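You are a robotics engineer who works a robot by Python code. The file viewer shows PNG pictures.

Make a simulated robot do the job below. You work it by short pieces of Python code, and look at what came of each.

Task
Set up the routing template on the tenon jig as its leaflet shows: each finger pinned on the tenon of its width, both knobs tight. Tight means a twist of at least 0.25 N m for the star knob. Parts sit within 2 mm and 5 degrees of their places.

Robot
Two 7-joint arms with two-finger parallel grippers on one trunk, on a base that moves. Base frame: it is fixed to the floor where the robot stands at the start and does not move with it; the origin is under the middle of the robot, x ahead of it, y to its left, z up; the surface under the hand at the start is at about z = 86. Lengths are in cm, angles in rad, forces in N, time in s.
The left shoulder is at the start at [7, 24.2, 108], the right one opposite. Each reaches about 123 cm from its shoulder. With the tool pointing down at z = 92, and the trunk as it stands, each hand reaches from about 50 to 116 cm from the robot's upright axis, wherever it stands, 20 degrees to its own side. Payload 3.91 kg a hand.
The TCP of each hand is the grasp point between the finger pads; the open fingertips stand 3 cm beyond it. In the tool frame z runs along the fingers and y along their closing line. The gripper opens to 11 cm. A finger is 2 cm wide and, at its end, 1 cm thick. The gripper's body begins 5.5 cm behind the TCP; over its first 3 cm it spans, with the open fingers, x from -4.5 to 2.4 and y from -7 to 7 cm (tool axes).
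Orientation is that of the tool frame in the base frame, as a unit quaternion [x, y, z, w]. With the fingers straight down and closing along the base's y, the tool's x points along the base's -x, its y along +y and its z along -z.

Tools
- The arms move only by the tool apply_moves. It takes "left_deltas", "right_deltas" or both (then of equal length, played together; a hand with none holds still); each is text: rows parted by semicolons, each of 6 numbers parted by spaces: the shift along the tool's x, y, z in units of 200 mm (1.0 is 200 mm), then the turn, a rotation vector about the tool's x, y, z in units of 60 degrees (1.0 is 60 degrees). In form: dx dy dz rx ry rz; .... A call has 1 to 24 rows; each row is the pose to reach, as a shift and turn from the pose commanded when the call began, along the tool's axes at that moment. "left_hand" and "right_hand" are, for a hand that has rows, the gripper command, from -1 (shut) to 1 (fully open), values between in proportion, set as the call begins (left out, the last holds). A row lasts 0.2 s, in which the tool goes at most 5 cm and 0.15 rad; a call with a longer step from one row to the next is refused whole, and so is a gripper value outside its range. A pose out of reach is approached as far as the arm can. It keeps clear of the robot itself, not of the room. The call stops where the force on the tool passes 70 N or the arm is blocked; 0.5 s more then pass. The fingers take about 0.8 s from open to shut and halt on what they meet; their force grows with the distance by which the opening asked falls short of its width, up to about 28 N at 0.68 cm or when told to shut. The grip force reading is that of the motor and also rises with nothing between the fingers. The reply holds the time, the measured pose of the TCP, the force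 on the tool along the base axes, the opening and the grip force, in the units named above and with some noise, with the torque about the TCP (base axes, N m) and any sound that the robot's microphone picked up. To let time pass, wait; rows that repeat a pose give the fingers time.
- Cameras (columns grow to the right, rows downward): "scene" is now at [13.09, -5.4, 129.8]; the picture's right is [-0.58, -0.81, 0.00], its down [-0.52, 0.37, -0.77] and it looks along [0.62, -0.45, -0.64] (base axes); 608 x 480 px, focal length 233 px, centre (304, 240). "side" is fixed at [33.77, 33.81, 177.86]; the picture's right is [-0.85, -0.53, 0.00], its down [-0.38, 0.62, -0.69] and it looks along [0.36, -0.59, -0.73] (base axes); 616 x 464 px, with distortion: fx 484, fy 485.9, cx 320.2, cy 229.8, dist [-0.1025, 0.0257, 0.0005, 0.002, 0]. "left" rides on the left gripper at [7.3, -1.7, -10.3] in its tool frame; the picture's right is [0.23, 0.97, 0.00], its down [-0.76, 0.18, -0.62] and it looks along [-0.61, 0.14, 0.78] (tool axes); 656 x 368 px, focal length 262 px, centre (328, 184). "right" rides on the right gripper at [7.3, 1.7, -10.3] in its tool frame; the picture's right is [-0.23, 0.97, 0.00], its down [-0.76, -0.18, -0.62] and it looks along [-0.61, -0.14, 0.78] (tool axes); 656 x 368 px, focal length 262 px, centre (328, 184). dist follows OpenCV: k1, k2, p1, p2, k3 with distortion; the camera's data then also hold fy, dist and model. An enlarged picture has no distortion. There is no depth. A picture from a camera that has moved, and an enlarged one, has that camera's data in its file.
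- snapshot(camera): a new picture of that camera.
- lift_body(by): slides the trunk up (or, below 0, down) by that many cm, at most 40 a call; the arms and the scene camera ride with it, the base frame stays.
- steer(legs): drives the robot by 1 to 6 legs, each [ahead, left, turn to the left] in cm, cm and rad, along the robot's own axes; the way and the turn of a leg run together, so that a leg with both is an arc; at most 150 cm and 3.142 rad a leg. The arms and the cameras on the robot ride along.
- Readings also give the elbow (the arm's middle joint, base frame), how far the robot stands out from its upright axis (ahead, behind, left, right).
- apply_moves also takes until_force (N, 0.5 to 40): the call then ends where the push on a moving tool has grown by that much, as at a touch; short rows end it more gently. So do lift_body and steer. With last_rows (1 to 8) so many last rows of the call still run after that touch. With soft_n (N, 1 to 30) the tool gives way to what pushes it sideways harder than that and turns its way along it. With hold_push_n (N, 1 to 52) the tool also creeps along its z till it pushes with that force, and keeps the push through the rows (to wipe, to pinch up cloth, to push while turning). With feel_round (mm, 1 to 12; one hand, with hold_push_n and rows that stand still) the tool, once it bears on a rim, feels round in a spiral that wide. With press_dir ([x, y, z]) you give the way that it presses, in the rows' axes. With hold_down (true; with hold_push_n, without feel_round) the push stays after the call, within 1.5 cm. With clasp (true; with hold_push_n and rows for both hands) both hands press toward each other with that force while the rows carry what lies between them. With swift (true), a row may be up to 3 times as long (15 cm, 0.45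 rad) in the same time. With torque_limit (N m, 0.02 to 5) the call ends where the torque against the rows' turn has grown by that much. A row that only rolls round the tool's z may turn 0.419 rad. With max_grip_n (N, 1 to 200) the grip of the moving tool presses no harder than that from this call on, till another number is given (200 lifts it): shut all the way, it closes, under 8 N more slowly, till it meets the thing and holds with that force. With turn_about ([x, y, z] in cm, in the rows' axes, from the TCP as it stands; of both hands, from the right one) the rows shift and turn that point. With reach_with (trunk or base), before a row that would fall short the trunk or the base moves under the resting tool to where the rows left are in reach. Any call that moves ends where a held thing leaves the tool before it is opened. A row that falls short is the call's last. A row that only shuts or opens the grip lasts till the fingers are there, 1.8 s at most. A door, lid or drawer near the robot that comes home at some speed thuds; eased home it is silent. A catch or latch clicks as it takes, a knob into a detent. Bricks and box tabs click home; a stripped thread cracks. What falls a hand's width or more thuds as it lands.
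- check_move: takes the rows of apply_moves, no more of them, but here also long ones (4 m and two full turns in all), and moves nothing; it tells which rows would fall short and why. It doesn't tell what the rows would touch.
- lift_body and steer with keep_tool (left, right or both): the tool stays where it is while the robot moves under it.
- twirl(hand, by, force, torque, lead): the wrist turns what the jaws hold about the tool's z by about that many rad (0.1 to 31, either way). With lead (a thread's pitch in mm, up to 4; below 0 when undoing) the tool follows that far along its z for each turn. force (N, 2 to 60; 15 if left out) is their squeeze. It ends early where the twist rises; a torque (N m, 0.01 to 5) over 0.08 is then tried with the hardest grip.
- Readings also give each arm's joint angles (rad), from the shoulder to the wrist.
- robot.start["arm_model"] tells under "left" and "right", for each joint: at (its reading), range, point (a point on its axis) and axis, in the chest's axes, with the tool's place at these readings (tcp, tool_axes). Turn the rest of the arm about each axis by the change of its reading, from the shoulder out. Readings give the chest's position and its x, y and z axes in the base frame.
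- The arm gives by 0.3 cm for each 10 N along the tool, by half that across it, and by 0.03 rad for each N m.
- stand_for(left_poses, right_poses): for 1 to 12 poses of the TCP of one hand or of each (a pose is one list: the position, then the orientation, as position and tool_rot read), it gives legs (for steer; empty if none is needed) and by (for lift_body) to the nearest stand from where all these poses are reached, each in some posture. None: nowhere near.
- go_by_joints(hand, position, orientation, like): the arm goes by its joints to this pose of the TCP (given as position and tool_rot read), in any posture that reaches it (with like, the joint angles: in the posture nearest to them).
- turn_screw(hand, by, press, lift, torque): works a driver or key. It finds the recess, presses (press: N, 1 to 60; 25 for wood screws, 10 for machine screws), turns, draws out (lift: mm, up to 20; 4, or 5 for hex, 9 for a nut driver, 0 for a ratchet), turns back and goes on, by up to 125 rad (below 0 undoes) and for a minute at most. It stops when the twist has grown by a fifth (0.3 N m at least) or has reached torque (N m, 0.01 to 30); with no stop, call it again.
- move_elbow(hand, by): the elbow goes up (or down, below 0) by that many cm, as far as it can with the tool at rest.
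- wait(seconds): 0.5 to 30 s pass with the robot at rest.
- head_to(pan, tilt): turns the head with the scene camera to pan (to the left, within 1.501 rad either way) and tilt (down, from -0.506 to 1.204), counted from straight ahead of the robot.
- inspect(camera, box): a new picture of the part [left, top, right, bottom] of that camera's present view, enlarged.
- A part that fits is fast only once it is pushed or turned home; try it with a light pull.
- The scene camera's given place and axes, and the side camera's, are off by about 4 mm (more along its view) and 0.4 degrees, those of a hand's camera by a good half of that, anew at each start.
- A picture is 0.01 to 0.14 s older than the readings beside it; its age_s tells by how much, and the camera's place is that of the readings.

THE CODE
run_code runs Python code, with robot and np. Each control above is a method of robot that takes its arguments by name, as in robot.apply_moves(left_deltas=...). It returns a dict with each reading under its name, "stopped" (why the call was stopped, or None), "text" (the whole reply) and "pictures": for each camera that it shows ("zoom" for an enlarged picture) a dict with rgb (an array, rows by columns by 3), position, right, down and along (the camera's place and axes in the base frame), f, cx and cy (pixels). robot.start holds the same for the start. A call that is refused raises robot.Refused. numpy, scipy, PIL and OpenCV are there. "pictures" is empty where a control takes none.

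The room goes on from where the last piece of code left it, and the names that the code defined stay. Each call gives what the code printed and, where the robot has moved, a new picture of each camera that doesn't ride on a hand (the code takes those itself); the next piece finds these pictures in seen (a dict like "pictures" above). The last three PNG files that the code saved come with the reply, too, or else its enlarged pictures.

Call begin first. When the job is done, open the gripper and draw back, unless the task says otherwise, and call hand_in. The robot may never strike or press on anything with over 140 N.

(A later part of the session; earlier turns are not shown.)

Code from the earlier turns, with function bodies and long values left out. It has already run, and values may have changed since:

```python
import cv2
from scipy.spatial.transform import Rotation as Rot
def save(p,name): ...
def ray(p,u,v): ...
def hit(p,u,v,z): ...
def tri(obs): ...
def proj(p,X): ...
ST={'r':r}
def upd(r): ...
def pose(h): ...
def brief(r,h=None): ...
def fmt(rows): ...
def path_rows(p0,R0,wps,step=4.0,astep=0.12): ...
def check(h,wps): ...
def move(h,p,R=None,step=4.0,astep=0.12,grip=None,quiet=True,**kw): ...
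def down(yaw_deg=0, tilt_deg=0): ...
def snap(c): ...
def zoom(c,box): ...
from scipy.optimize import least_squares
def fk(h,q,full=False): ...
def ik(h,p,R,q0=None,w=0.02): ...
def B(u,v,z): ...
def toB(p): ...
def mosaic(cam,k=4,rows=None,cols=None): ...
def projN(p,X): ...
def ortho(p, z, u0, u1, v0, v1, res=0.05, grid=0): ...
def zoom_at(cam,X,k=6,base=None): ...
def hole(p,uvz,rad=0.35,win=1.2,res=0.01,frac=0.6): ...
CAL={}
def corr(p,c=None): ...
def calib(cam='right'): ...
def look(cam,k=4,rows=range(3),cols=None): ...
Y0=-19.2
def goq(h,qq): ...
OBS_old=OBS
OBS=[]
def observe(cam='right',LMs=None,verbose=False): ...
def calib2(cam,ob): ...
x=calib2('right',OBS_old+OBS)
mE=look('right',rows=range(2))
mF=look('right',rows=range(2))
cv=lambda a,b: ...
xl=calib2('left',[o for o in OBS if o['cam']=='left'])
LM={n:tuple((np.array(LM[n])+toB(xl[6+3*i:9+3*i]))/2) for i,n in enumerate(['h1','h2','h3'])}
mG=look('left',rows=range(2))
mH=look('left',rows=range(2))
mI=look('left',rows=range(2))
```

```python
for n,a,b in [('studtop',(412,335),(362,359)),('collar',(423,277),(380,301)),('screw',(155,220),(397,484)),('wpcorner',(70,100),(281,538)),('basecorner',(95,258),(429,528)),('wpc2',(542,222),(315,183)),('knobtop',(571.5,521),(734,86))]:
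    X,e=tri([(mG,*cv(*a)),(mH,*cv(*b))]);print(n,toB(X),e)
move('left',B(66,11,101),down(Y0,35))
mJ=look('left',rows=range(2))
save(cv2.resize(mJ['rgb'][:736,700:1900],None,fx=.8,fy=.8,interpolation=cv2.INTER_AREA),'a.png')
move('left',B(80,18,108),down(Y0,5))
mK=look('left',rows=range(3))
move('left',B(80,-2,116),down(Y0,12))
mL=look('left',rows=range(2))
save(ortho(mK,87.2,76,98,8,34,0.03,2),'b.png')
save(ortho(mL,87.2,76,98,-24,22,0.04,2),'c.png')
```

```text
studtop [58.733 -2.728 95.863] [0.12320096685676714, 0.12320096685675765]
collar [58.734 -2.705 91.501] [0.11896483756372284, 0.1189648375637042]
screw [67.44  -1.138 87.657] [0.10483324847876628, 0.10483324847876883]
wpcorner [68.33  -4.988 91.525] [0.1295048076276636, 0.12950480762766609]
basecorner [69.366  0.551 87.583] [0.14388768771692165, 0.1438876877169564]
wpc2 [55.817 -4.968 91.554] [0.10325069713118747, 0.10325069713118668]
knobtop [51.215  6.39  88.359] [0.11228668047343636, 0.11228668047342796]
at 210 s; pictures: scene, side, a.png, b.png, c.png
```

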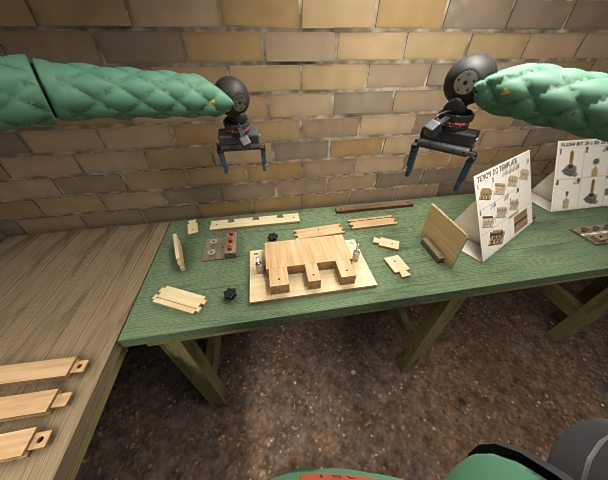

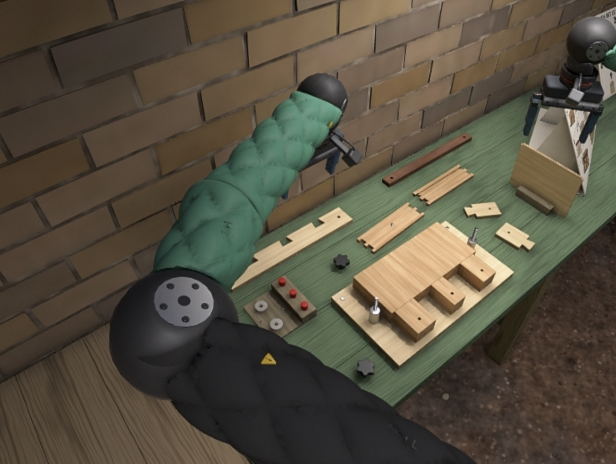

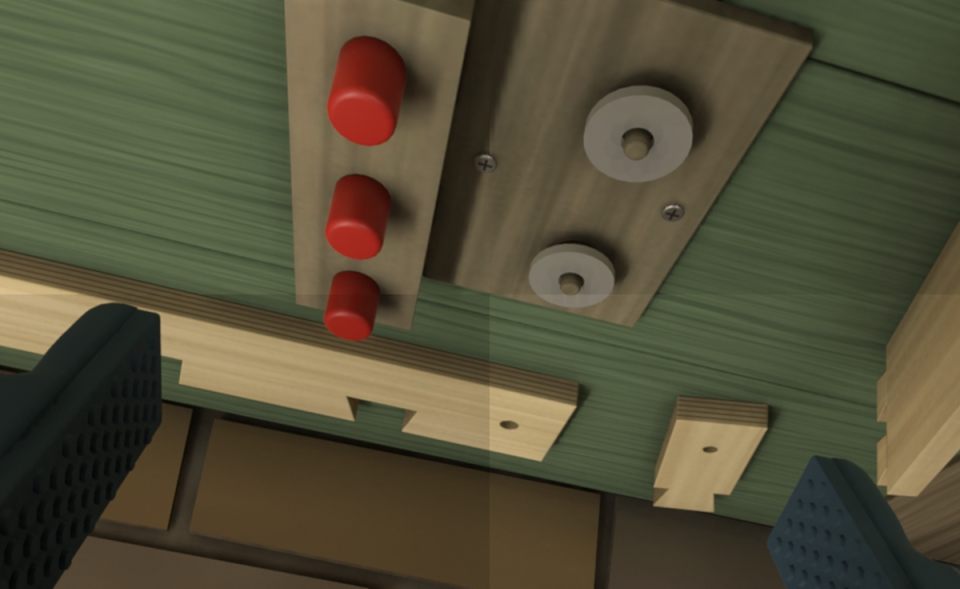

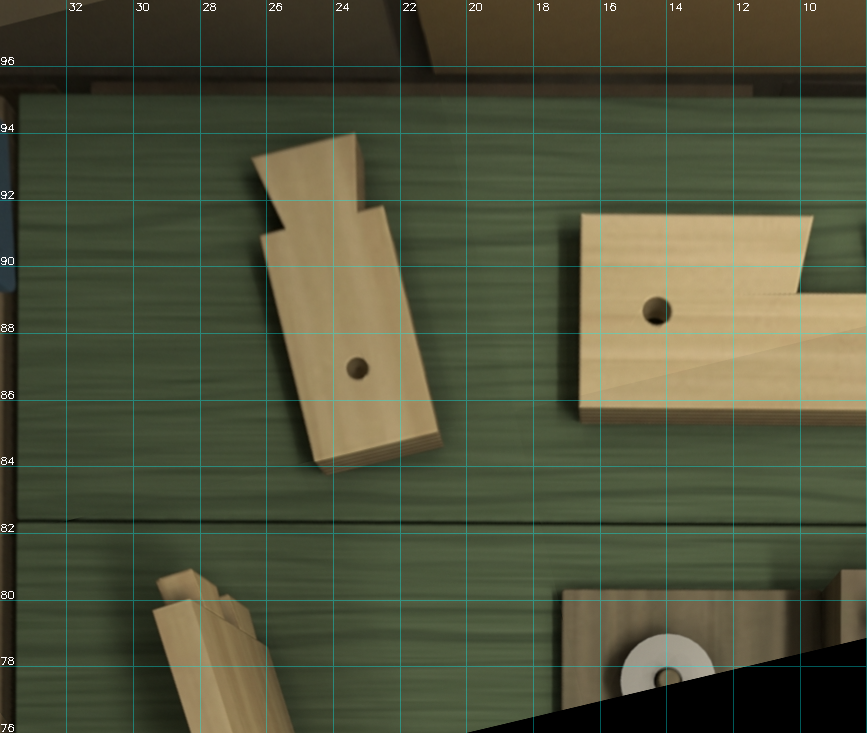

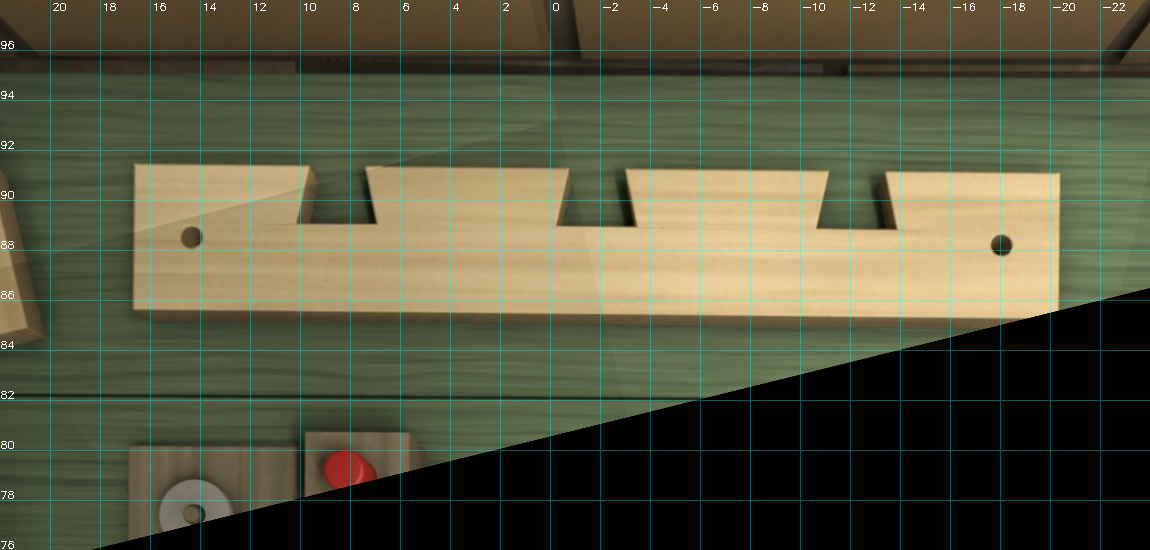

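```python
def gcmd(w): return float(np.clip(w/5.5-1,-1,1))
def grip(h,w=None,val=None,n=5,**kw):
    v=gcmd(w) if val is None else val
    return upd(robot.apply_moves(**{h+'_deltas':fmt([np.zeros(6)]*n),h+'_hand':v},**kw))
def tool2w(h,X):
    p,R=pose(h);return p+R.apply(X)
def w2tool(h,X):
    p,R=pose(h);return R.inv().apply(np.array(X)-p)
move('left',B(62,32,120),down(Y0,0))
move('right',B(70,-15,112),down(-109.6,0))
move('right',B(84,-1.85,102),down(-109.6,0),grip=gcmd(4.4),quiet=False)
upd(robot.wait(seconds=0.5))
m=look('right',rows=range(3),cols=[1,2])
im=m['rgb'].copy();w=ST['r']['right_gripper_width']
for sx in(-1,1):
    for sy in(-1,1):
        for t in (0,1):
            c=proj(m,tool2w('right',[sx,sy*(w/2+t),3]));cv2.circle(im,(int(c[0]),int(c[1])),3,(255,0,0),-1)
save(im[150:900,800:1900],'a.png')
save(ortho(m,87.2,78,96,-14,8,0.025,1),'b.png')
```

```text
right p [78.92, -29.34, 101.91] q [0.818, 0.575, 0.002, 0.0] F [0.3, -0.1, 0.0] T [0.01, 0.02, -0.01] w 4.38 gf 0.0 J [1.703, 0.206, -1.848, 1.196, -1.36, 1.379, -0.634]
  >> right joints allow a turn about the tool's z of: [3.84, -2.269]
at 219 s; pictures: scene, side, a.png, b.png
```

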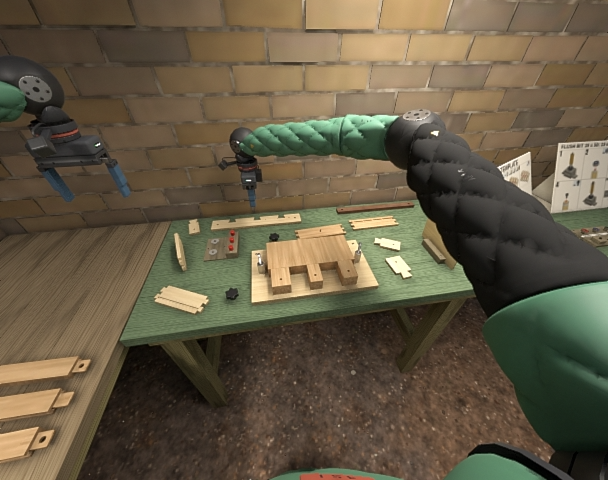

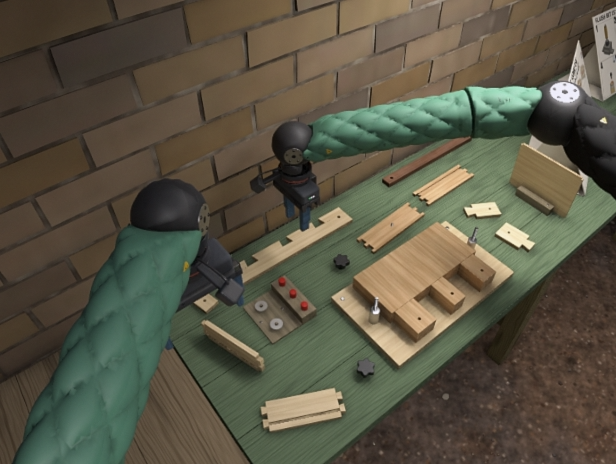

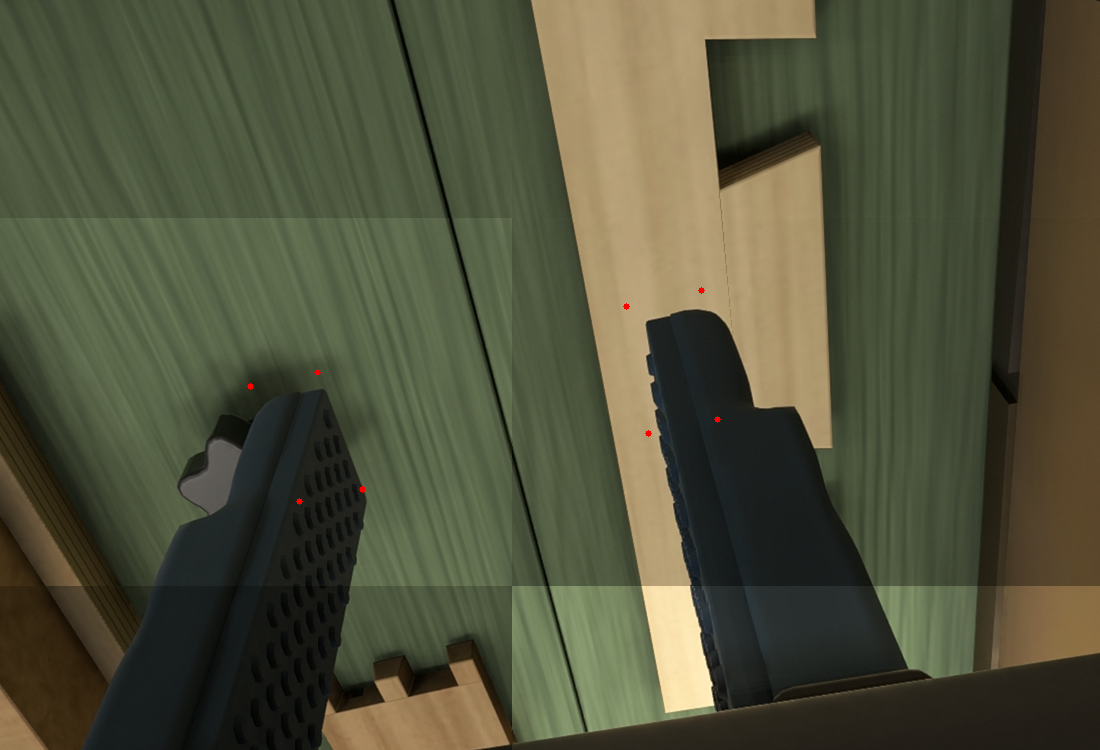

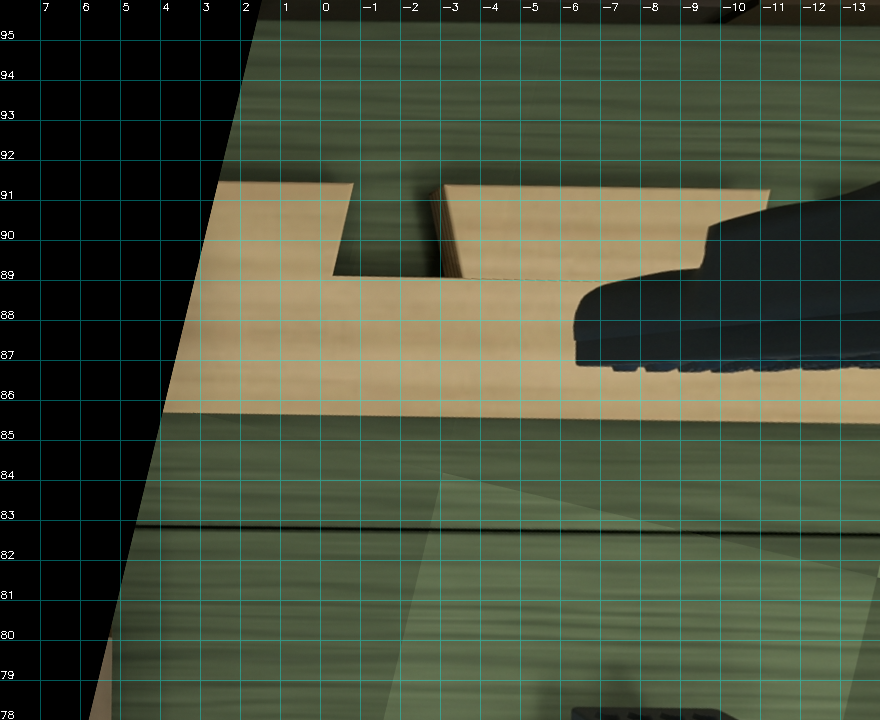

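```python
def fine(h,p,R=None,tol=0.04,atol=0.002,n=4,**kw):
    p=np.array(p,float)
    if R is None: R=pose(h)[1]
    for i in range(n):
        r=move(h,p,R,**kw)
        if r['stopped']: return r
        r=upd(robot.wait(seconds=0.5))
        e=np.linalg.norm(pose(h)[0]-p);a=(pose(h)[1]*R.inv()).magnitude()
        if e<tol and a<atol: break
    print('fine',h,i+1,'err',toB(pose(h)[0]-p),np.degrees(toB((pose(h)[1]*R.inv()).as_rotvec())))
    return r
move('right',B(87.2,-1.93,95),down(-110,0),step=2)
fine('right',B(87.2,-1.93,91.3),down(-110,0),step=1.5)
m=look('right',rows=range(2),cols=[1,2])
save(ortho(m,87.2,82,94,-8,6,0.02,1),'b.png')
z=zoom_at('side',B(88,-2,95),k=4);save(z,'a.png')
```

```text
fine right 4 err [-0.025 -0.125  0.02 ] [-0.614 -0.264 -0.363]
at 226 s; pictures: scene, side, b.png, a.png
```

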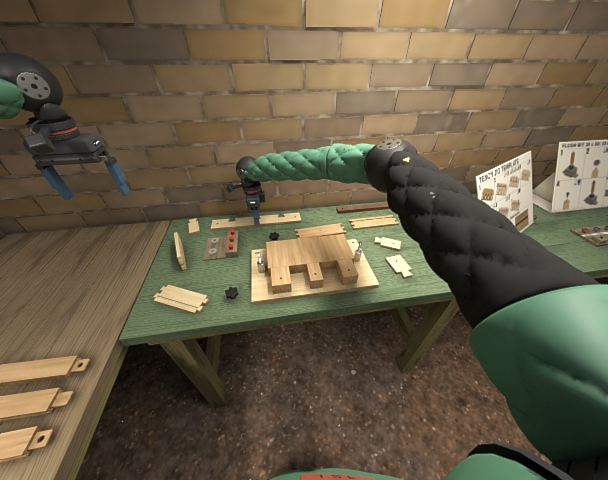

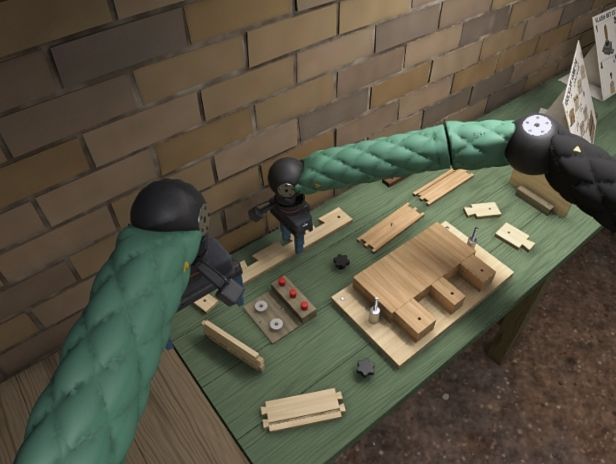

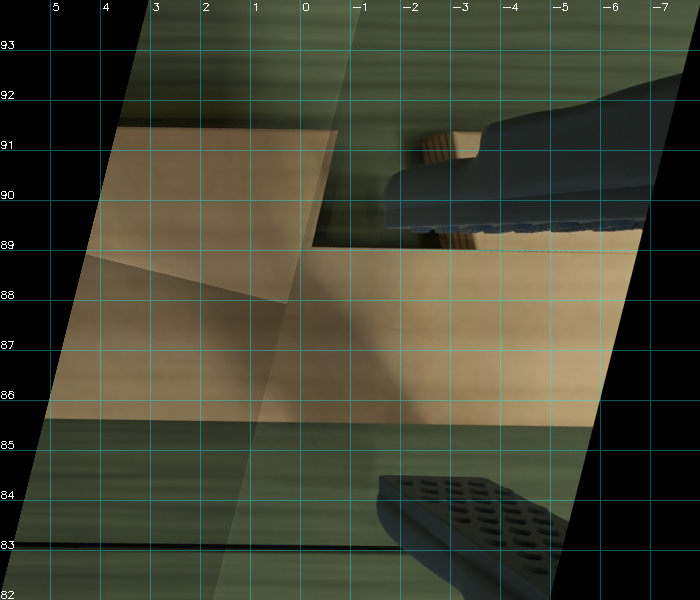

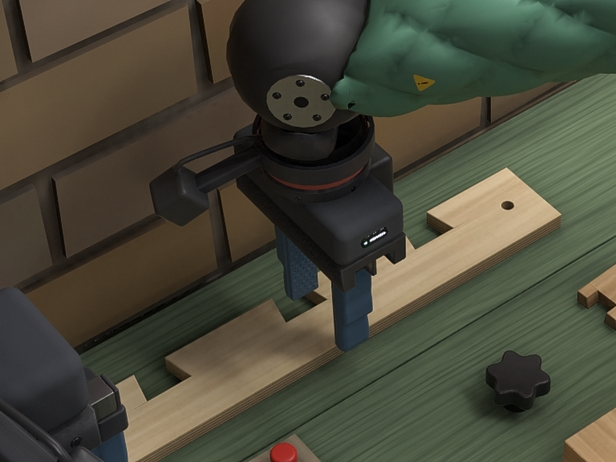

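```python
def rel(h,d=(0,0,0),rv=(0,0,0),n=1,hold=0,**kw):
    # d, rv in bench axes (cm, rad), added to the commanded pose
    p0,R0=pose(h);dw=B(*d);rw=B(*rv)
    row=np.r_[R0.inv().apply(dw)/20,R0.inv().apply(rw)/(np.pi/3)]
    rows=[row*(i+1)/n for i in range(n)]+[row]*hold
    r=upd(robot.apply_moves(**{h+'_deltas':fmt(rows)},**kw))
    return r
def pb(h,Rref):
    p,R=pose(h);return np.r_[toB(p),np.degrees(toB((R*Rref.inv()).as_rotvec()))]
Rr=down(-110,0)
rel('right',(-2,0,3),n=2);print('a',pb('right',Rr));upd(robot.wait(seconds=0.5));print('w',pb('right',Rr))
for i in range(2):
    rel('right');print('zero',pb('right',Rr))
for d in [0.05]*6+[-0.05]*6:
    rel('right',(0,d,0),hold=2);print(d,pb('right',Rr),ST['r']['right_joint angles'])
for d in [0.003]*5+[-0.003]*5:
    rel('right',rv=(0,0,d),hold=2);print(d,pb('right',Rr),ST['r']['right_joint angles'])
```

```text
a [84.971 -2.113 94.32  -0.681 -0.357 -0.363]
w [84.991 -2.138 94.32  -0.681 -0.357 -0.363]
zero [85.019 -2.128 94.29  -0.681 -0.357 -0.363]
zero [85.012 -2.11  94.27  -0.681 -0.357 -0.363]
0.05 [85.016 -2.119 94.28  -0.681 -0.357 -0.363] [1.646, 0.18, -1.899, 1.145, -1.386, 1.314, -0.646]
0.05 [85.112 -2.001 94.3   -0.681 -0.357 -0.363] [1.644, 0.18, -1.899, 1.147, -1.386, 1.312, -0.642]
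0.05 [85.116 -2.01  94.31  -0.681 -0.357 -0.363] [1.644, 0.18, -1.899, 1.147, -1.386, 1.312, -0.642]
0.05 [85.106 -2.013 94.31  -0.681 -0.357 -0.363] [1.644, 0.18, -1.899, 1.147, -1.386, 1.312, -0.642]
0.05 [85.08  -1.726 94.43  -0.681 -0.357 -0.363] [1.644, 0.176, -1.899, 1.147, -1.386, 1.312, -0.641]
0.05 [85.083 -1.735 94.44  -0.681 -0.357 -0.363] [1.644, 0.176, -1.899, 1.147, -1.386, 1.312, -0.641]
-0.05 [85.083 -1.735 94.44  -0.681 -0.357 -0.363] [1.644, 0.176, -1.899, 1.147, -1.386, 1.312, -0.641]
-0.05 [85.083 -1.735 94.44  -0.681 -0.357 -0.363] [1.644, 0.176, -1.899, 1.147, -1.386, 1.312, -0.641]
-0.05 [85.083 -1.735 94.44  -0.681 -0.357 -0.363] [1.644, 0.176, -1.899, 1.147, -1.386, 1.312, -0.641]
-0.05 [85.078 -1.78  94.3   -0.681 -0.357 -0.363] [1.644, 0.176, -1.899, 1.143, -1.388, 1.312, -0.644]
-0.05 [85.078 -1.78  94.3   -0.681 -0.357 -0.363] [1.644, 0.176, -1.899, 1.143, -1.388, 1.312, -0.644]
-0.05 [85.106 -1.982 94.36  -0.681 -0.357 -0.363] [1.644, 0.18, -1.899, 1.147, -1.388, 1.312, -0.642]
0.003 [85.102 -1.972 94.36  -0.681 -0.357 -0.363] [1.644, 0.18, -1.899, 1.148, -1.388, 1.312, -0.642]
0.003 [85.121 -1.934 94.38  -0.707 -0.197  0.209] [1.644, 0.178, -1.899, 1.145, -1.388, 1.314, -0.651]
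0.003 [85.124 -1.944 94.38  -0.707 -0.197  0.209] [1.644, 0.178, -1.899, 1.147, -1.388, 1.314, -0.651]
0.003 [85.122 -1.997 94.34  -0.387 -0.145  0.463] [1.642, 0.18, -1.897, 1.147, -1.386, 1.312, -0.658]
0.003 [85.128 -2.016 94.34  -0.387 -0.145  0.463] [1.642, 0.18, -1.897, 1.147, -1.386, 1.312, -0.658]
-0.003 [85.125 -2.007 94.33  -0.387 -0.145  0.463] [1.642, 0.18, -1.897, 1.147, -1.386, 1.312, -0.658]
-0.003 [85.125 -2.007 94.33  -0.387 -0.145  0.463] [1.642, 0.18, -1.897, 1.147, -1.386, 1.312, -0.658]
-0.003 [85.125 -2.007 94.34  -0.387 -0.145  0.463] [1.642, 0.18, -1.897, 1.147, -1.386, 1.312, -0.658]
-0.003 [85.143 -1.969 94.36  -0.48  -0.078 -0.11 ] [1.642, 0.18, -1.897, 1.145, -1.386, 1.314, -0.651]
-0.003 [85.147 -1.978 94.36  -0.48  -0.078 -0.11 ] [1.642, 0.18, -1.897, 1.145, -1.386, 1.314, -0.651]
at 243 s; pictures: scene, side
```

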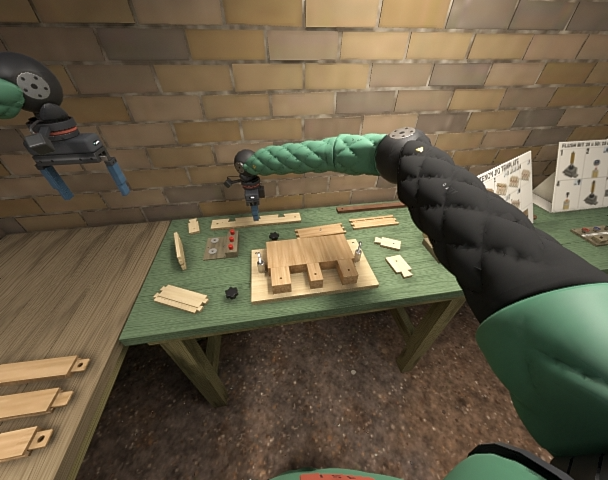

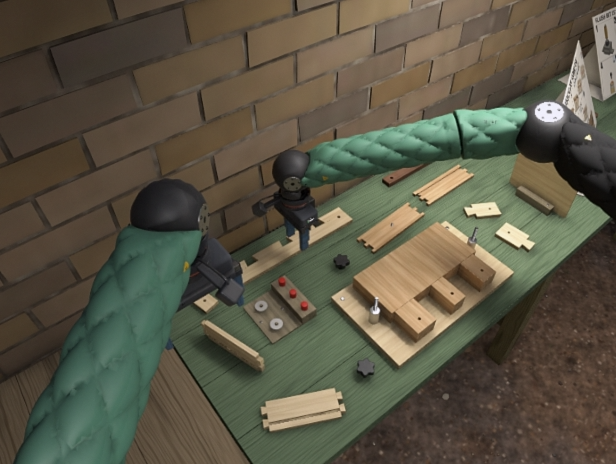

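```python
box=[290,20,400,82]
def g(z): return cv2.cvtColor(z['rgb'],cv2.COLOR_RGB2GRAY).astype(np.float32)
z0=corr(dict(zoom('right',box),cam='right'));save(z0,'a.png')
X0=hit(z0,328,184,87.2)
def track(z,z0=z0):
    a=g(z0)[84:284,178:478];b=g(z)
    res=cv2.matchTemplate(b,a,cv2.TM_CCOEFF_NORMED);_,mx,_,(i,j)=cv2.minMaxLoc(res)
    def sub(l,c,r): return 0.5*(l-r)/(l-2*c+r)
    di=sub(res[j,i-1],res[j,i],res[j,i+1]);dj=sub(res[j-1,i],res[j,i],res[j+1,i])
    X=hit(z0,328+i+di-178,184+j+dj-84,87.2)
    return toB(X0-X)[:2],mx
p00=pb('right',Rr)
for d in [0.05]*8+[-0.05]*8:
    rel('right',(0,d,0),hold=2);z=zoom('right',box);print(d,(pb('right',Rr)-p00),track(z))
```

```text
0.05 [0. 0. 0. 0. 0. 0.] (array([-0.001, -0.006]), 0.9918785691261292)
0.05 [-0.121  0.043 -0.1    0.     0.     0.   ] (array([0.013, 0.022]), 0.9892550110816956)
0.05 [-0.156  0.083 -0.06   0.     0.     0.   ] (array([-0.021, -0.002]), 0.9890677332878113)
0.05 [-0.046  0.101 -0.07   0.     0.     0.   ] (array([0.005, 0.025]), 0.9867464303970337)
0.05 [-0.042  0.091 -0.07   0.     0.     0.   ] (array([0.006, 0.022]), 0.986839234828949)
0.05 [-0.008  0.326  0.11  -0.16  -0.026  0.   ] (array([0.033, 0.01 ]), 0.9839075207710266)
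0.05 [-0.111  0.289 -0.08   0.     0.     0.   ] (array([-0.057, -0.025]), 0.980974018573761)
0.05 [-0.093  0.328 -0.05   0.     0.     0.   ] (array([-0.04 , -0.045]), 0.9831056594848633)
-0.05 [-0.102  0.324 -0.05   0.     0.     0.   ] (array([-0.041, -0.047]), 0.9831300377845764)
-0.05 [-0.099  0.315 -0.05   0.     0.     0.   ] (array([-0.042, -0.049]), 0.9829694628715515)
-0.05 [-0.102  0.324 -0.05   0.     0.     0.   ] (array([-0.041, -0.047]), 0.983009397983551)
-0.05 [-0.108  0.248  0.     0.     0.     0.   ] (array([-0.047, -0.033]), 0.9832800626754761)
-0.05 [-0.096  0.094  0.04   0.     0.     0.   ] (array([-0.053, -0.049]), 0.9844563603401184)
-0.05 [-0.099  0.103  0.03   0.     0.     0.   ] (array([-0.052, -0.052]), 0.9841301441192627)
-0.05 [-0.089  0.043 -0.01   0.     0.     0.   ] (array([-0.046, -0.026]), 0.9869117736816406)
-0.05 [-0.006 -0.044 -0.09   0.     0.     0.   ] (array([0.057, 0.031]), 0.9865513443946838)
at 255 s; pictures: scene, side, a.png
```

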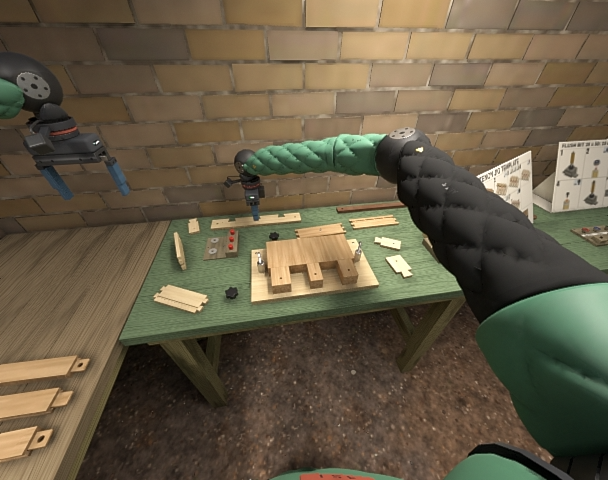

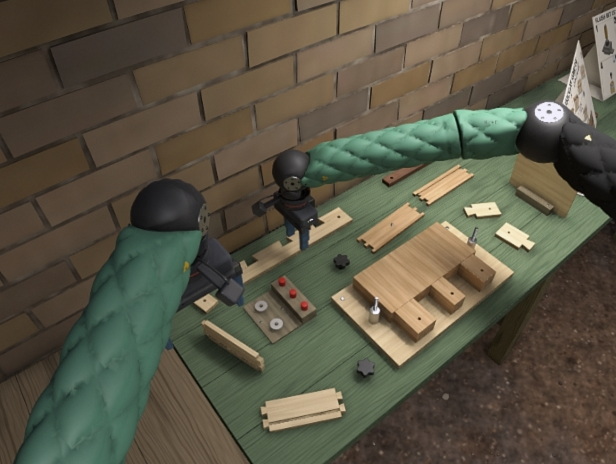

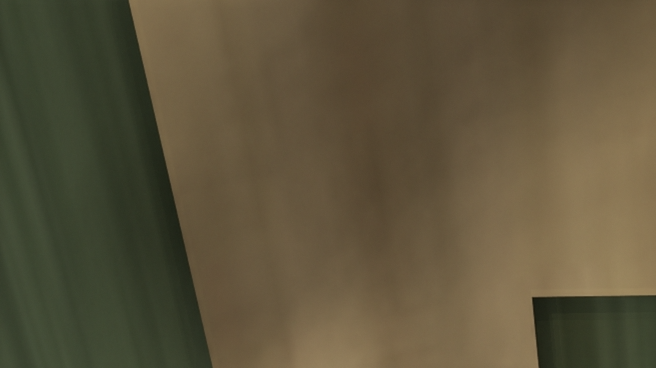

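```python
box=[320,40,430,102]
z0=corr(dict(zoom('right',box),cam='right'))
c0=proj(z0,B(89.07,-0.25,87.2));print(c0)
def corner(z,c,w=12):
    gg=cv2.GaussianBlur(z['rgb'][...,0].astype(np.float32),(0,0),1)
    x0,y0=int(c[0])-45,int(c[1])-45
    e=cv2.cornerMinEigenVal(gg[y0:y0+90,x0:x0+90],7);j,i=np.unravel_index(e.argmax(),e.shape)
    pt=np.array([[[x0+i,y0+j]]],np.float32)
    cv2.cornerSubPix(gg,pt,(w,w),(2,2),(3,40,0.001));return pt[0,0]+0.5
c0=corner(z0,c0);X0=hit(z0,*c0,87.2);print(c0,toB(X0))
p00=pb('right',Rr);c=c0
for d in [0.05]*8+[-0.05]*8:
    rel('right',(0,d,0),hold=2);z=zoom('right',box);c=corner(z,c);print(d,(pb('right',Rr)-p00),toB(X0-hit(z0,*c,87.2))[:2])
```

```text
[357.65  178.032]
[348.034 177.25 ] [88.971 -0.218 87.2  ]
0.05 [-0.016  0.016 -0.01   0.     0.     0.   ] [-0.01   0.012]
0.05 [-0.016  0.016  0.     0.     0.     0.   ] [-0.008  0.012]
0.05 [-0.141  0.163  0.05  -0.16  -0.026  0.   ] [-0.087  0.127]
0.05 [-0.115  0.299  0.14   0.     0.     0.   ] [-0.035  0.175]
0.05 [-0.121  0.286  0.13   0.     0.     0.   ] [-0.041  0.167]
0.05 [0.078 0.324 0.04  0.    0.    0.   ] [-0.017  0.321]
0.05 [ 0.042  0.428  0.07  -0.16  -0.026  0.   ] [0.026 0.391]
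0.05 [-0.04   0.357  0.11   0.     0.     0.   ] [-0.081  0.361]
-0.05 [-0.04   0.357  0.11   0.     0.     0.   ] [-0.076  0.364]
-0.05 [-0.04   0.357  0.11   0.     0.     0.   ] [-0.073  0.36 ]
-0.05 [-0.026  0.319  0.09   0.     0.     0.   ] [-0.087  0.305]
-0.05 [-0.123  0.201  0.16   0.     0.     0.   ] [-0.09   0.218]
-0.05 [-0.049  0.142  0.12   0.     0.     0.   ] [-0.093  0.128]
-0.05 [-0.046  0.164  0.12   0.     0.     0.   ] [-0.092  0.14 ]
-0.05 [-0.189  0.178  0.1    0.     0.     0.   ] [-0.094  0.051]
-0.05 [-0.064  0.031  0.31   0.     0.     0.   ] [-0.095 -0.038]
at 266 s; pictures: scene, side, 605_zoom.png, 607_zoom.png, 609_zoom.png
```

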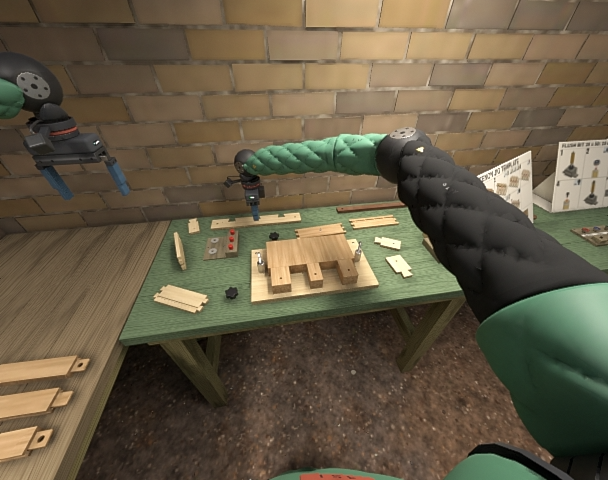

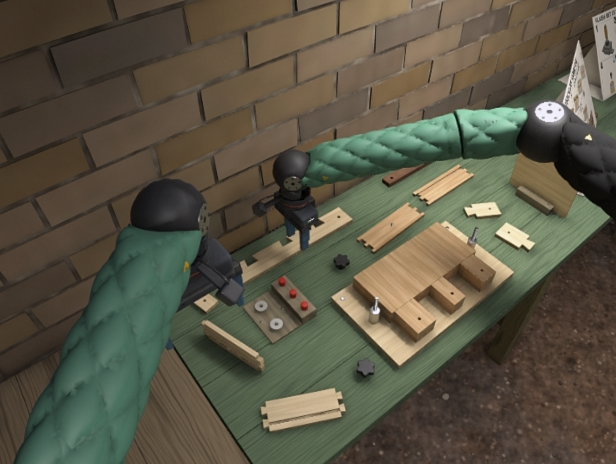

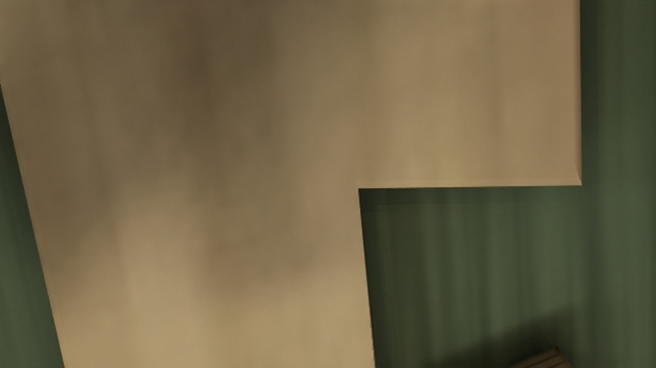

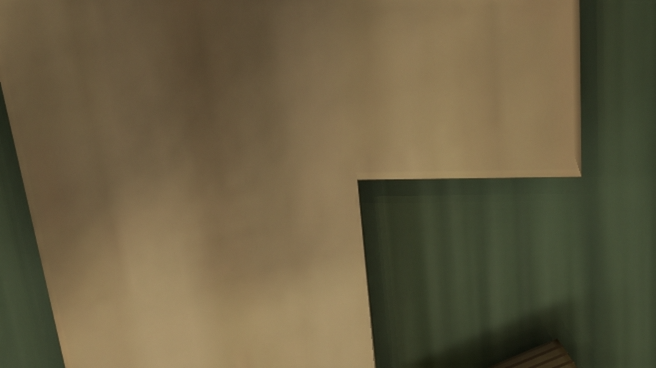

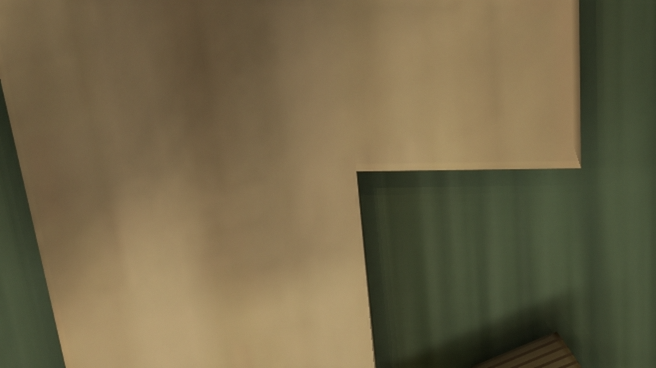

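```python
CMD={h:pose(h) for h in('left','right')}
def sync(h): CMD[h]=pose(h)
def _after(h,r,row,blend,kw):
    p0,R0=CMD[h]
    if r['stopped'] or any(k in kw for k in('hold_push_n','soft_n','feel_round')) or 'out of reach' in r['text']:
        sync(h);return
    p=p0+R0.apply(row[:3]*20);R=R0*Rot.from_rotvec(row[3:]*np.pi/3)
    pm,Rm=pose(h)
    if np.linalg.norm(pm-p)>0.8: sync(h);return
    CMD[h]=(p+blend*(pm-p),Rot.from_rotvec(blend*(Rm*R.inv()).as_rotvec())*R)
def move(h,p,R=None,step=4.0,astep=0.12,grip=None,quiet=True,hold=0,blend=0.2,**kw):
    p=np.array(p,float)
    if R is None: R=CMD[h][1]
    for it in range(8):
        p0,R0=CMD[h]
        rows=path_rows(p0,R0,[(p,R)],step,astep)
        more=len(rows)>24
        rows=(rows+[rows[-1]]*hold)[:24]
        a={h+'_deltas':fmt(rows)}
        if grip is not None: a[h+'_hand']=grip
        r=upd(robot.apply_moves(**a,**kw));_after(h,r,rows[-1],0 if more else blend,kw)
        if r['stopped'] or not more or 'out of reach' in r['text']: break
    if not quiet or r['stopped'] or 'out of reach' in r['text']: brief(r,h)
    return r
def rel(h,d=(0,0,0),rv=(0,0,0),hold=2,**kw):
    p0,R0=CMD[h]
    return move(h,p0+B(*d),Rot.from_rotvec(B(*rv))*R0,hold=hold,blend=0,**kw)
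def st(h,Rref=None):
    r=ST['r'];p,R=pose(h);Rref=Rref or CMD[h][1]
    print(h,'uvz',toB(p),'cmd',toB(CMD[h][0]),'rot',np.degrees(toB((R*Rref.inv()).as_rotvec())),'F',toB(r[h+'_contact_force']).round(1),'T',toB(r[h+'_wrist_torque']).round(2),'w',r[h+'_gripper_width'],'gf',r[h+'_gripper_force'])
Rr=down(-110,0)
move('right',B(86.5,-1.9,93),Rr,hold=2);st('right',Rr)
move('right',B(87.15,-1.88,92),Rr,hold=2);st('right',Rr)
move('right',B(87.15,-1.88,91),Rr,hold=2);st('right',Rr)
r=move('right',B(87.15,-1.88,88.3),Rr,step=0.2,until_force=3);st('right',Rr)
upd(robot.wait(seconds=0.6));st('right',Rr)
z=zoom_at('side',B(88,-2,88),k=6);save(z,'a.png')
z=zoom_at('right',B(87.3,-1.9,86.5),k=4);save(z,'b.png')
```

```text
right uvz [86.467 -2.122 92.64 ] cmd [86.493 -1.944 92.928] rot [-0.067 -0.093 -0.204] F [-0.8  0.2  0.5] T [ 0.04 -0.01  0.  ] w 4.38 gf 0.0
right uvz [87.067 -1.807 91.89 ] cmd [87.133 -1.865 91.978] rot [-0.093  0.067 -0.204] F [-0.   0.4  0.2] T [0.   0.   0.02] w 4.38 gf 0.1
right uvz [87.068 -1.87  90.87 ] cmd [87.134 -1.878 90.974] rot [-0.067 -0.093 -0.204] F [ 0.9  0.5 -0.1] T [-0.   -0.02  0.05] w 4.38 gf 0.1
right p [81.88, -30.47, 88.97] q [0.82, 0.572, -0.001, 0.0] F [0.6, 0.4, 0.1] T [-0.01, -0.05, -0.01] w 4.37 gf 0.0 J [1.571, 0.136, -1.901, 1.03, -1.405, 1.281, -0.712]
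STOPPED: stopped in row 12 (right hand): the force on the tool changed by as much as was asked; the commanded pose now lies on the row's line, as far along as the tool got
  >> right joints allow a turn about the tool's z of: [3.84, -2.269]
  >> stopped in row 12 (right hand): the force on the tool changed by as much as was asked; the commanded pose now lies on the row's line, as far along as the tool got
right uvz [87.346 -1.848 88.97 ] cmd [87.346 -1.848 88.97 ] rot [-0.093  0.067 -0.204] F [0.4 0.6 0.1] T [ 0.01 -0.05 -0.01] w 4.37 gf 0.0
right uvz [87.34 -1.86 88.98] cmd [87.346 -1.848 88.97 ] rot [-0.067 -0.093 -0.204] F [ 0.1 -0.4  0.8] T [-0.01 -0.03  0.02] w 4.38 gf 0.1
at 272 s; pictures: scene, side, a.png, b.png
```

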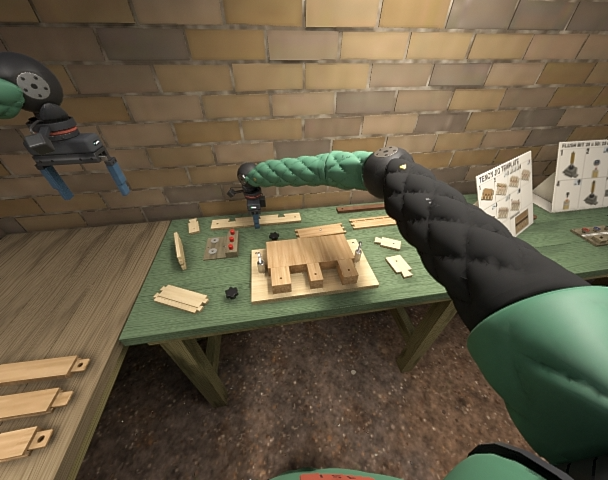

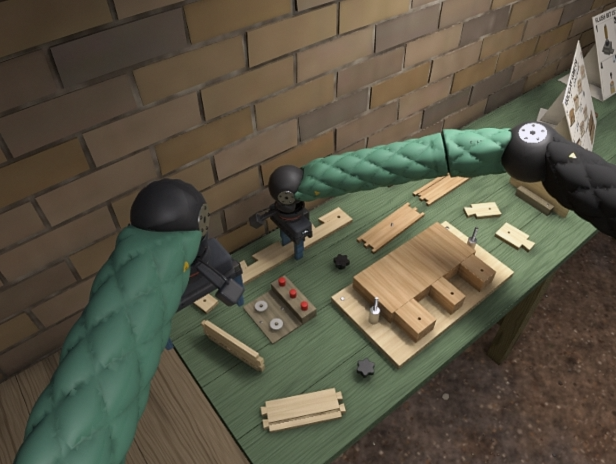

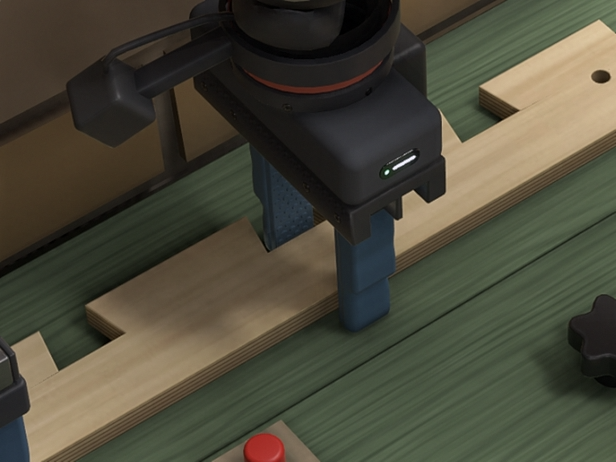

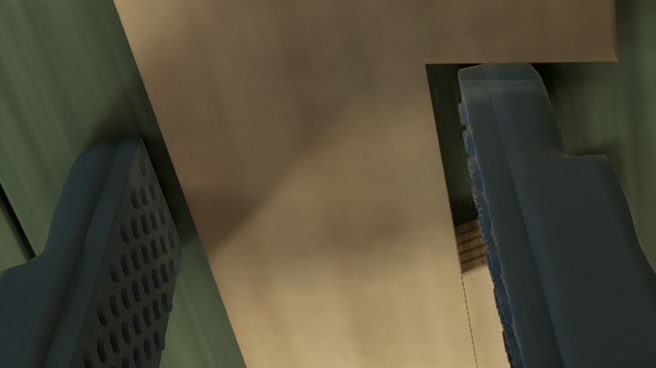

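```python
move('right',B(87.2,-1.88,89.15),Rr,hold=2);st('right',Rr)
r=grip('right',w=3.6);st('right',Rr)
r=grip('right',val=-1);st('right',Rr)
upd(robot.wait(seconds=0.5));st('right',Rr)
move('right',B(87.0,-1.88,91),Rr,step=0.5,hold=2);st('right',Rr)
move('right',B(85.5,-1.88,96),Rr,step=1.5,hold=2);
upd(robot.wait(seconds=1));st('right',Rr)
z=zoom_at('side',B(86,-2,93),k=3);save(z,'a.png')
z=zoom_at('right',tool2w('right',[0,0,2]),k=3);save(z,'b.png')
```

```text
right uvz [87.138 -1.888 89.23 ] cmd [87.188 -1.882 89.166] rot [-0.067 -0.093 -0.204] F [ 0.4 -0.2 -0.9] T [0.03 0.01 0.03] w 4.38 gf 0.0
right uvz [87.091 -1.936 89.34 ] cmd [87.188 -1.882 89.166] rot [0.16  0.026 0.05 ] F [ 1.3 -0.7  0.2] T [ 0.02 -0.    0.  ] w 3.56 gf 0.1
right uvz [87.113 -1.908 89.19 ] cmd [87.188 -1.882 89.166] rot [0.067 0.093 0.05 ] F [-0.4 -0.3  0.6] T [0.09 0.05 0.09] w 3.42 gf 28.1
right uvz [87.113 -1.908 89.19 ] cmd [87.188 -1.882 89.166] rot [0.067 0.093 0.05 ] F [-0.   0.3  0.6] T [0.1  0.05 0.14] w 3.4 gf 28.0
right uvz [86.791 -1.956 90.97 ] cmd [86.958 -1.895 90.994] rot [0.067 0.093 0.05 ] F [ 0.4  0.4 -1.2] T [0.   0.02 0.  ] w 3.4 gf 28.0
right uvz [85.254 -1.951 96.17 ] cmd [85.456 -1.89  96.03 ] rot [0.067 0.093 0.05 ] F [-0.1  0.1 -1.7] T [0.02 0.02 0.  ] w 3.4 gf 27.7
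at 280 s; pictures: scene, side, a.png, b.png
```

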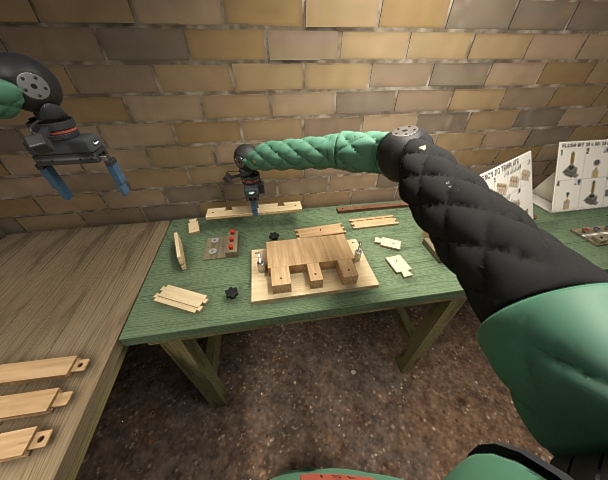

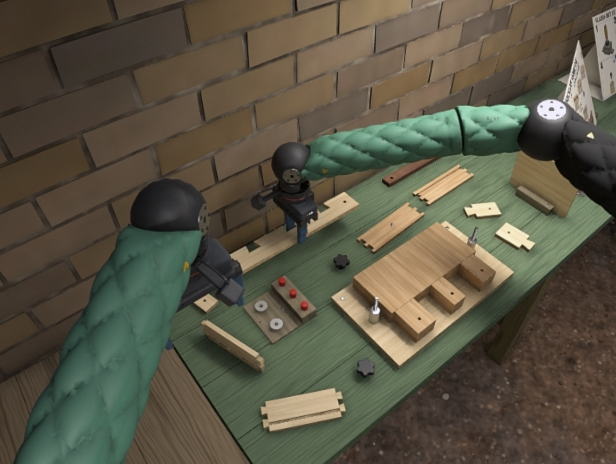

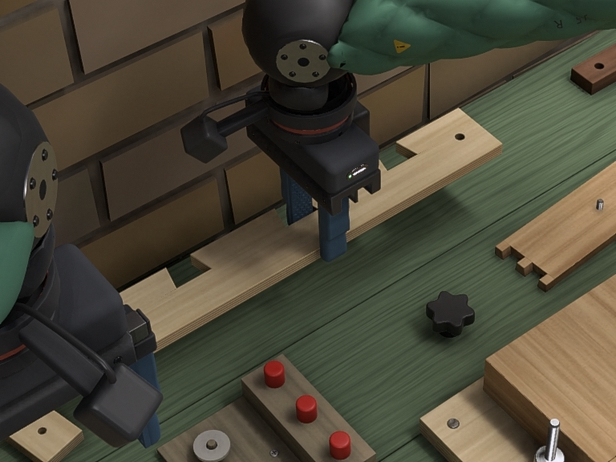

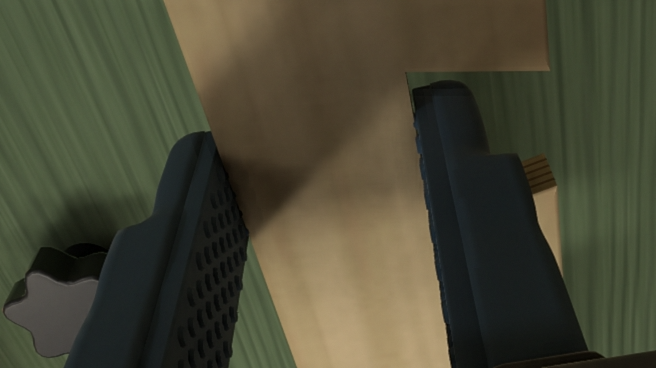

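```python
move('right',B(82,-3,105),Rr,step=2.5)
move('right',B(62,-19,106),Rr,step=3)
move('right',B(61,-19,106),down(-200,0),astep=0.1)
Rc=down(-289.8,0)
move('right',B(59.82,-18.97,105),Rc,astep=0.1,quiet=False)
move('right',B(59.82,-18.97,100.2),Rc,step=1,hold=3);st('right',Rc)
move('left',B(56,14,112),down(70.8+180,0)) if False else None
z=zoom_at('side',B(58.7,-2.7,96),k=6);save(z,'a.png')
z=zoom_at('side',B(58.35,-35.2,96),k=6);save(z,'b.png')
m=look('right',rows=range(2),cols=range(4))
save(cv2.resize(m['rgb'][:736],None,fx=.45,fy=.45,interpolation=cv2.INTER_AREA),'c.png')
```

```text
right p [50.3, -37.58, 104.95] q [-0.577, 0.817, 0.0, 0.001] F [-0.4, 0.1, -1.5] T [0.01, -0.02, -0.03] w 3.4 gf 28.1 J [2.012, 0.653, -2.093, 2.005, -1.349, 1.21, 2.773]
  >> right joints allow a turn about the tool's z of: [0.349, -5.76]
right uvz [ 59.751 -19.028 100.03 ] cmd [ 59.806 -18.982 100.166] rot [ 0.186 -0.134  0.263] F [ 0.   0.2 -1.2] T [ 0.03  0.02 -0.01] w 3.4 gf 27.9
at 295 s; pictures: scene, side, a.png, b.png, c.png
```

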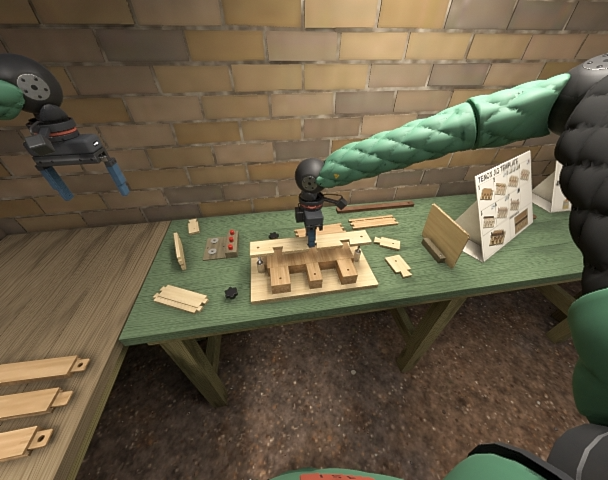

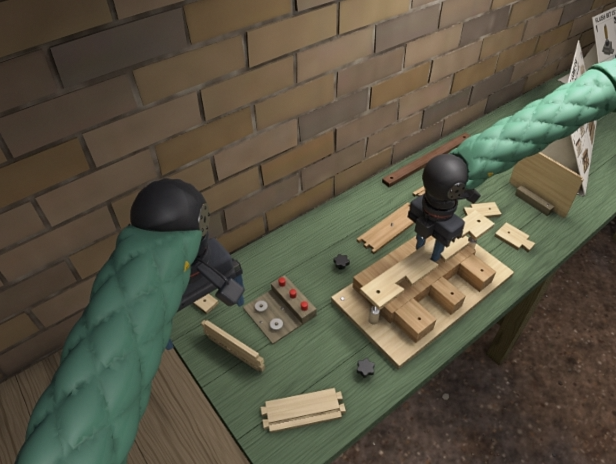

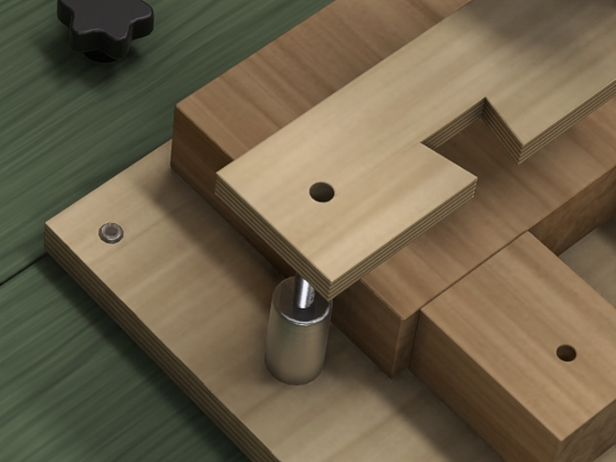

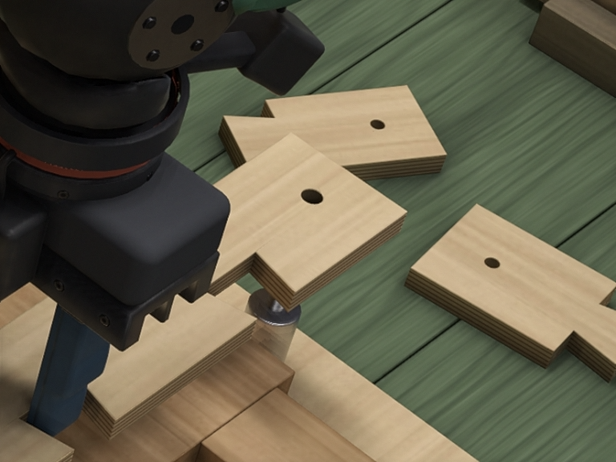

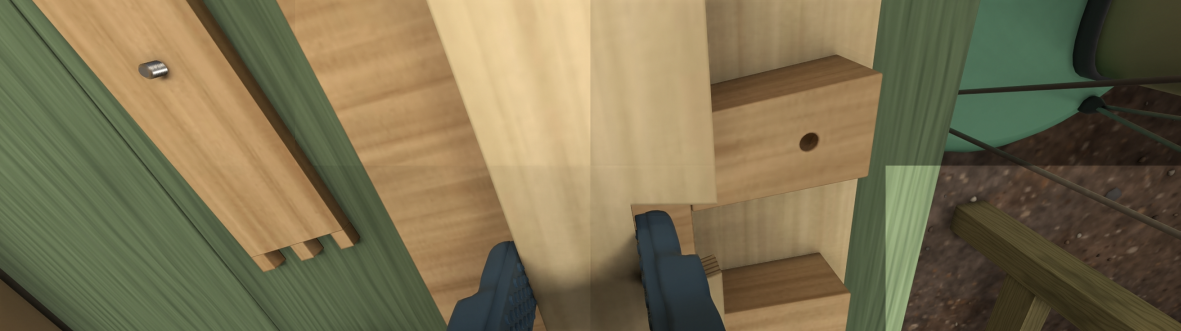

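```python
def cam_pose_for(h,campos,R):
    off=np.array([7.3,1.7 if h=='right' else -1.7,-10.3])
    return np.array(campos)-R.apply(off)
sync('left')
Rl=down(70.2,-18)
tp=cam_pose_for('left',B(58.73,-2.72,117),Rl);print(toB(tp))
move('left',B(58,14,112),down(70.2,0))
move('left',tp+B(0,4,3),Rl,step=2.5)
move('left',tp,Rl,step=1.5,hold=3,quiet=False)
upd(robot.wait(seconds=0.5))
z=corr(zoom_at('left',B(58.73,-2.72,98),k=6));save(z,'a.png');print(toB(z['position']))
save(ortho(z,98.1,56.7,60.7,-4.7,-0.7,0.008,0.5),'b.png')
```

```text
[ 57.069   1.057 104.948]
left p [54.23, -17.71, 104.91] q [-0.567, 0.809, -0.092, -0.127] F [0.2, -0.3, 0.5] T [0.0, 0.01, 0.01] w 11.01 gf 0.0 J [1.906, 0.773, -1.962, 2.1, -1.347, 1.019, -0.332]
  >> left joints allow a turn about the tool's z of: [2.618, -3.665]
[ 58.426  -2.297 116.625]
at 302 s; pictures: scene, side, a.png, b.png
```

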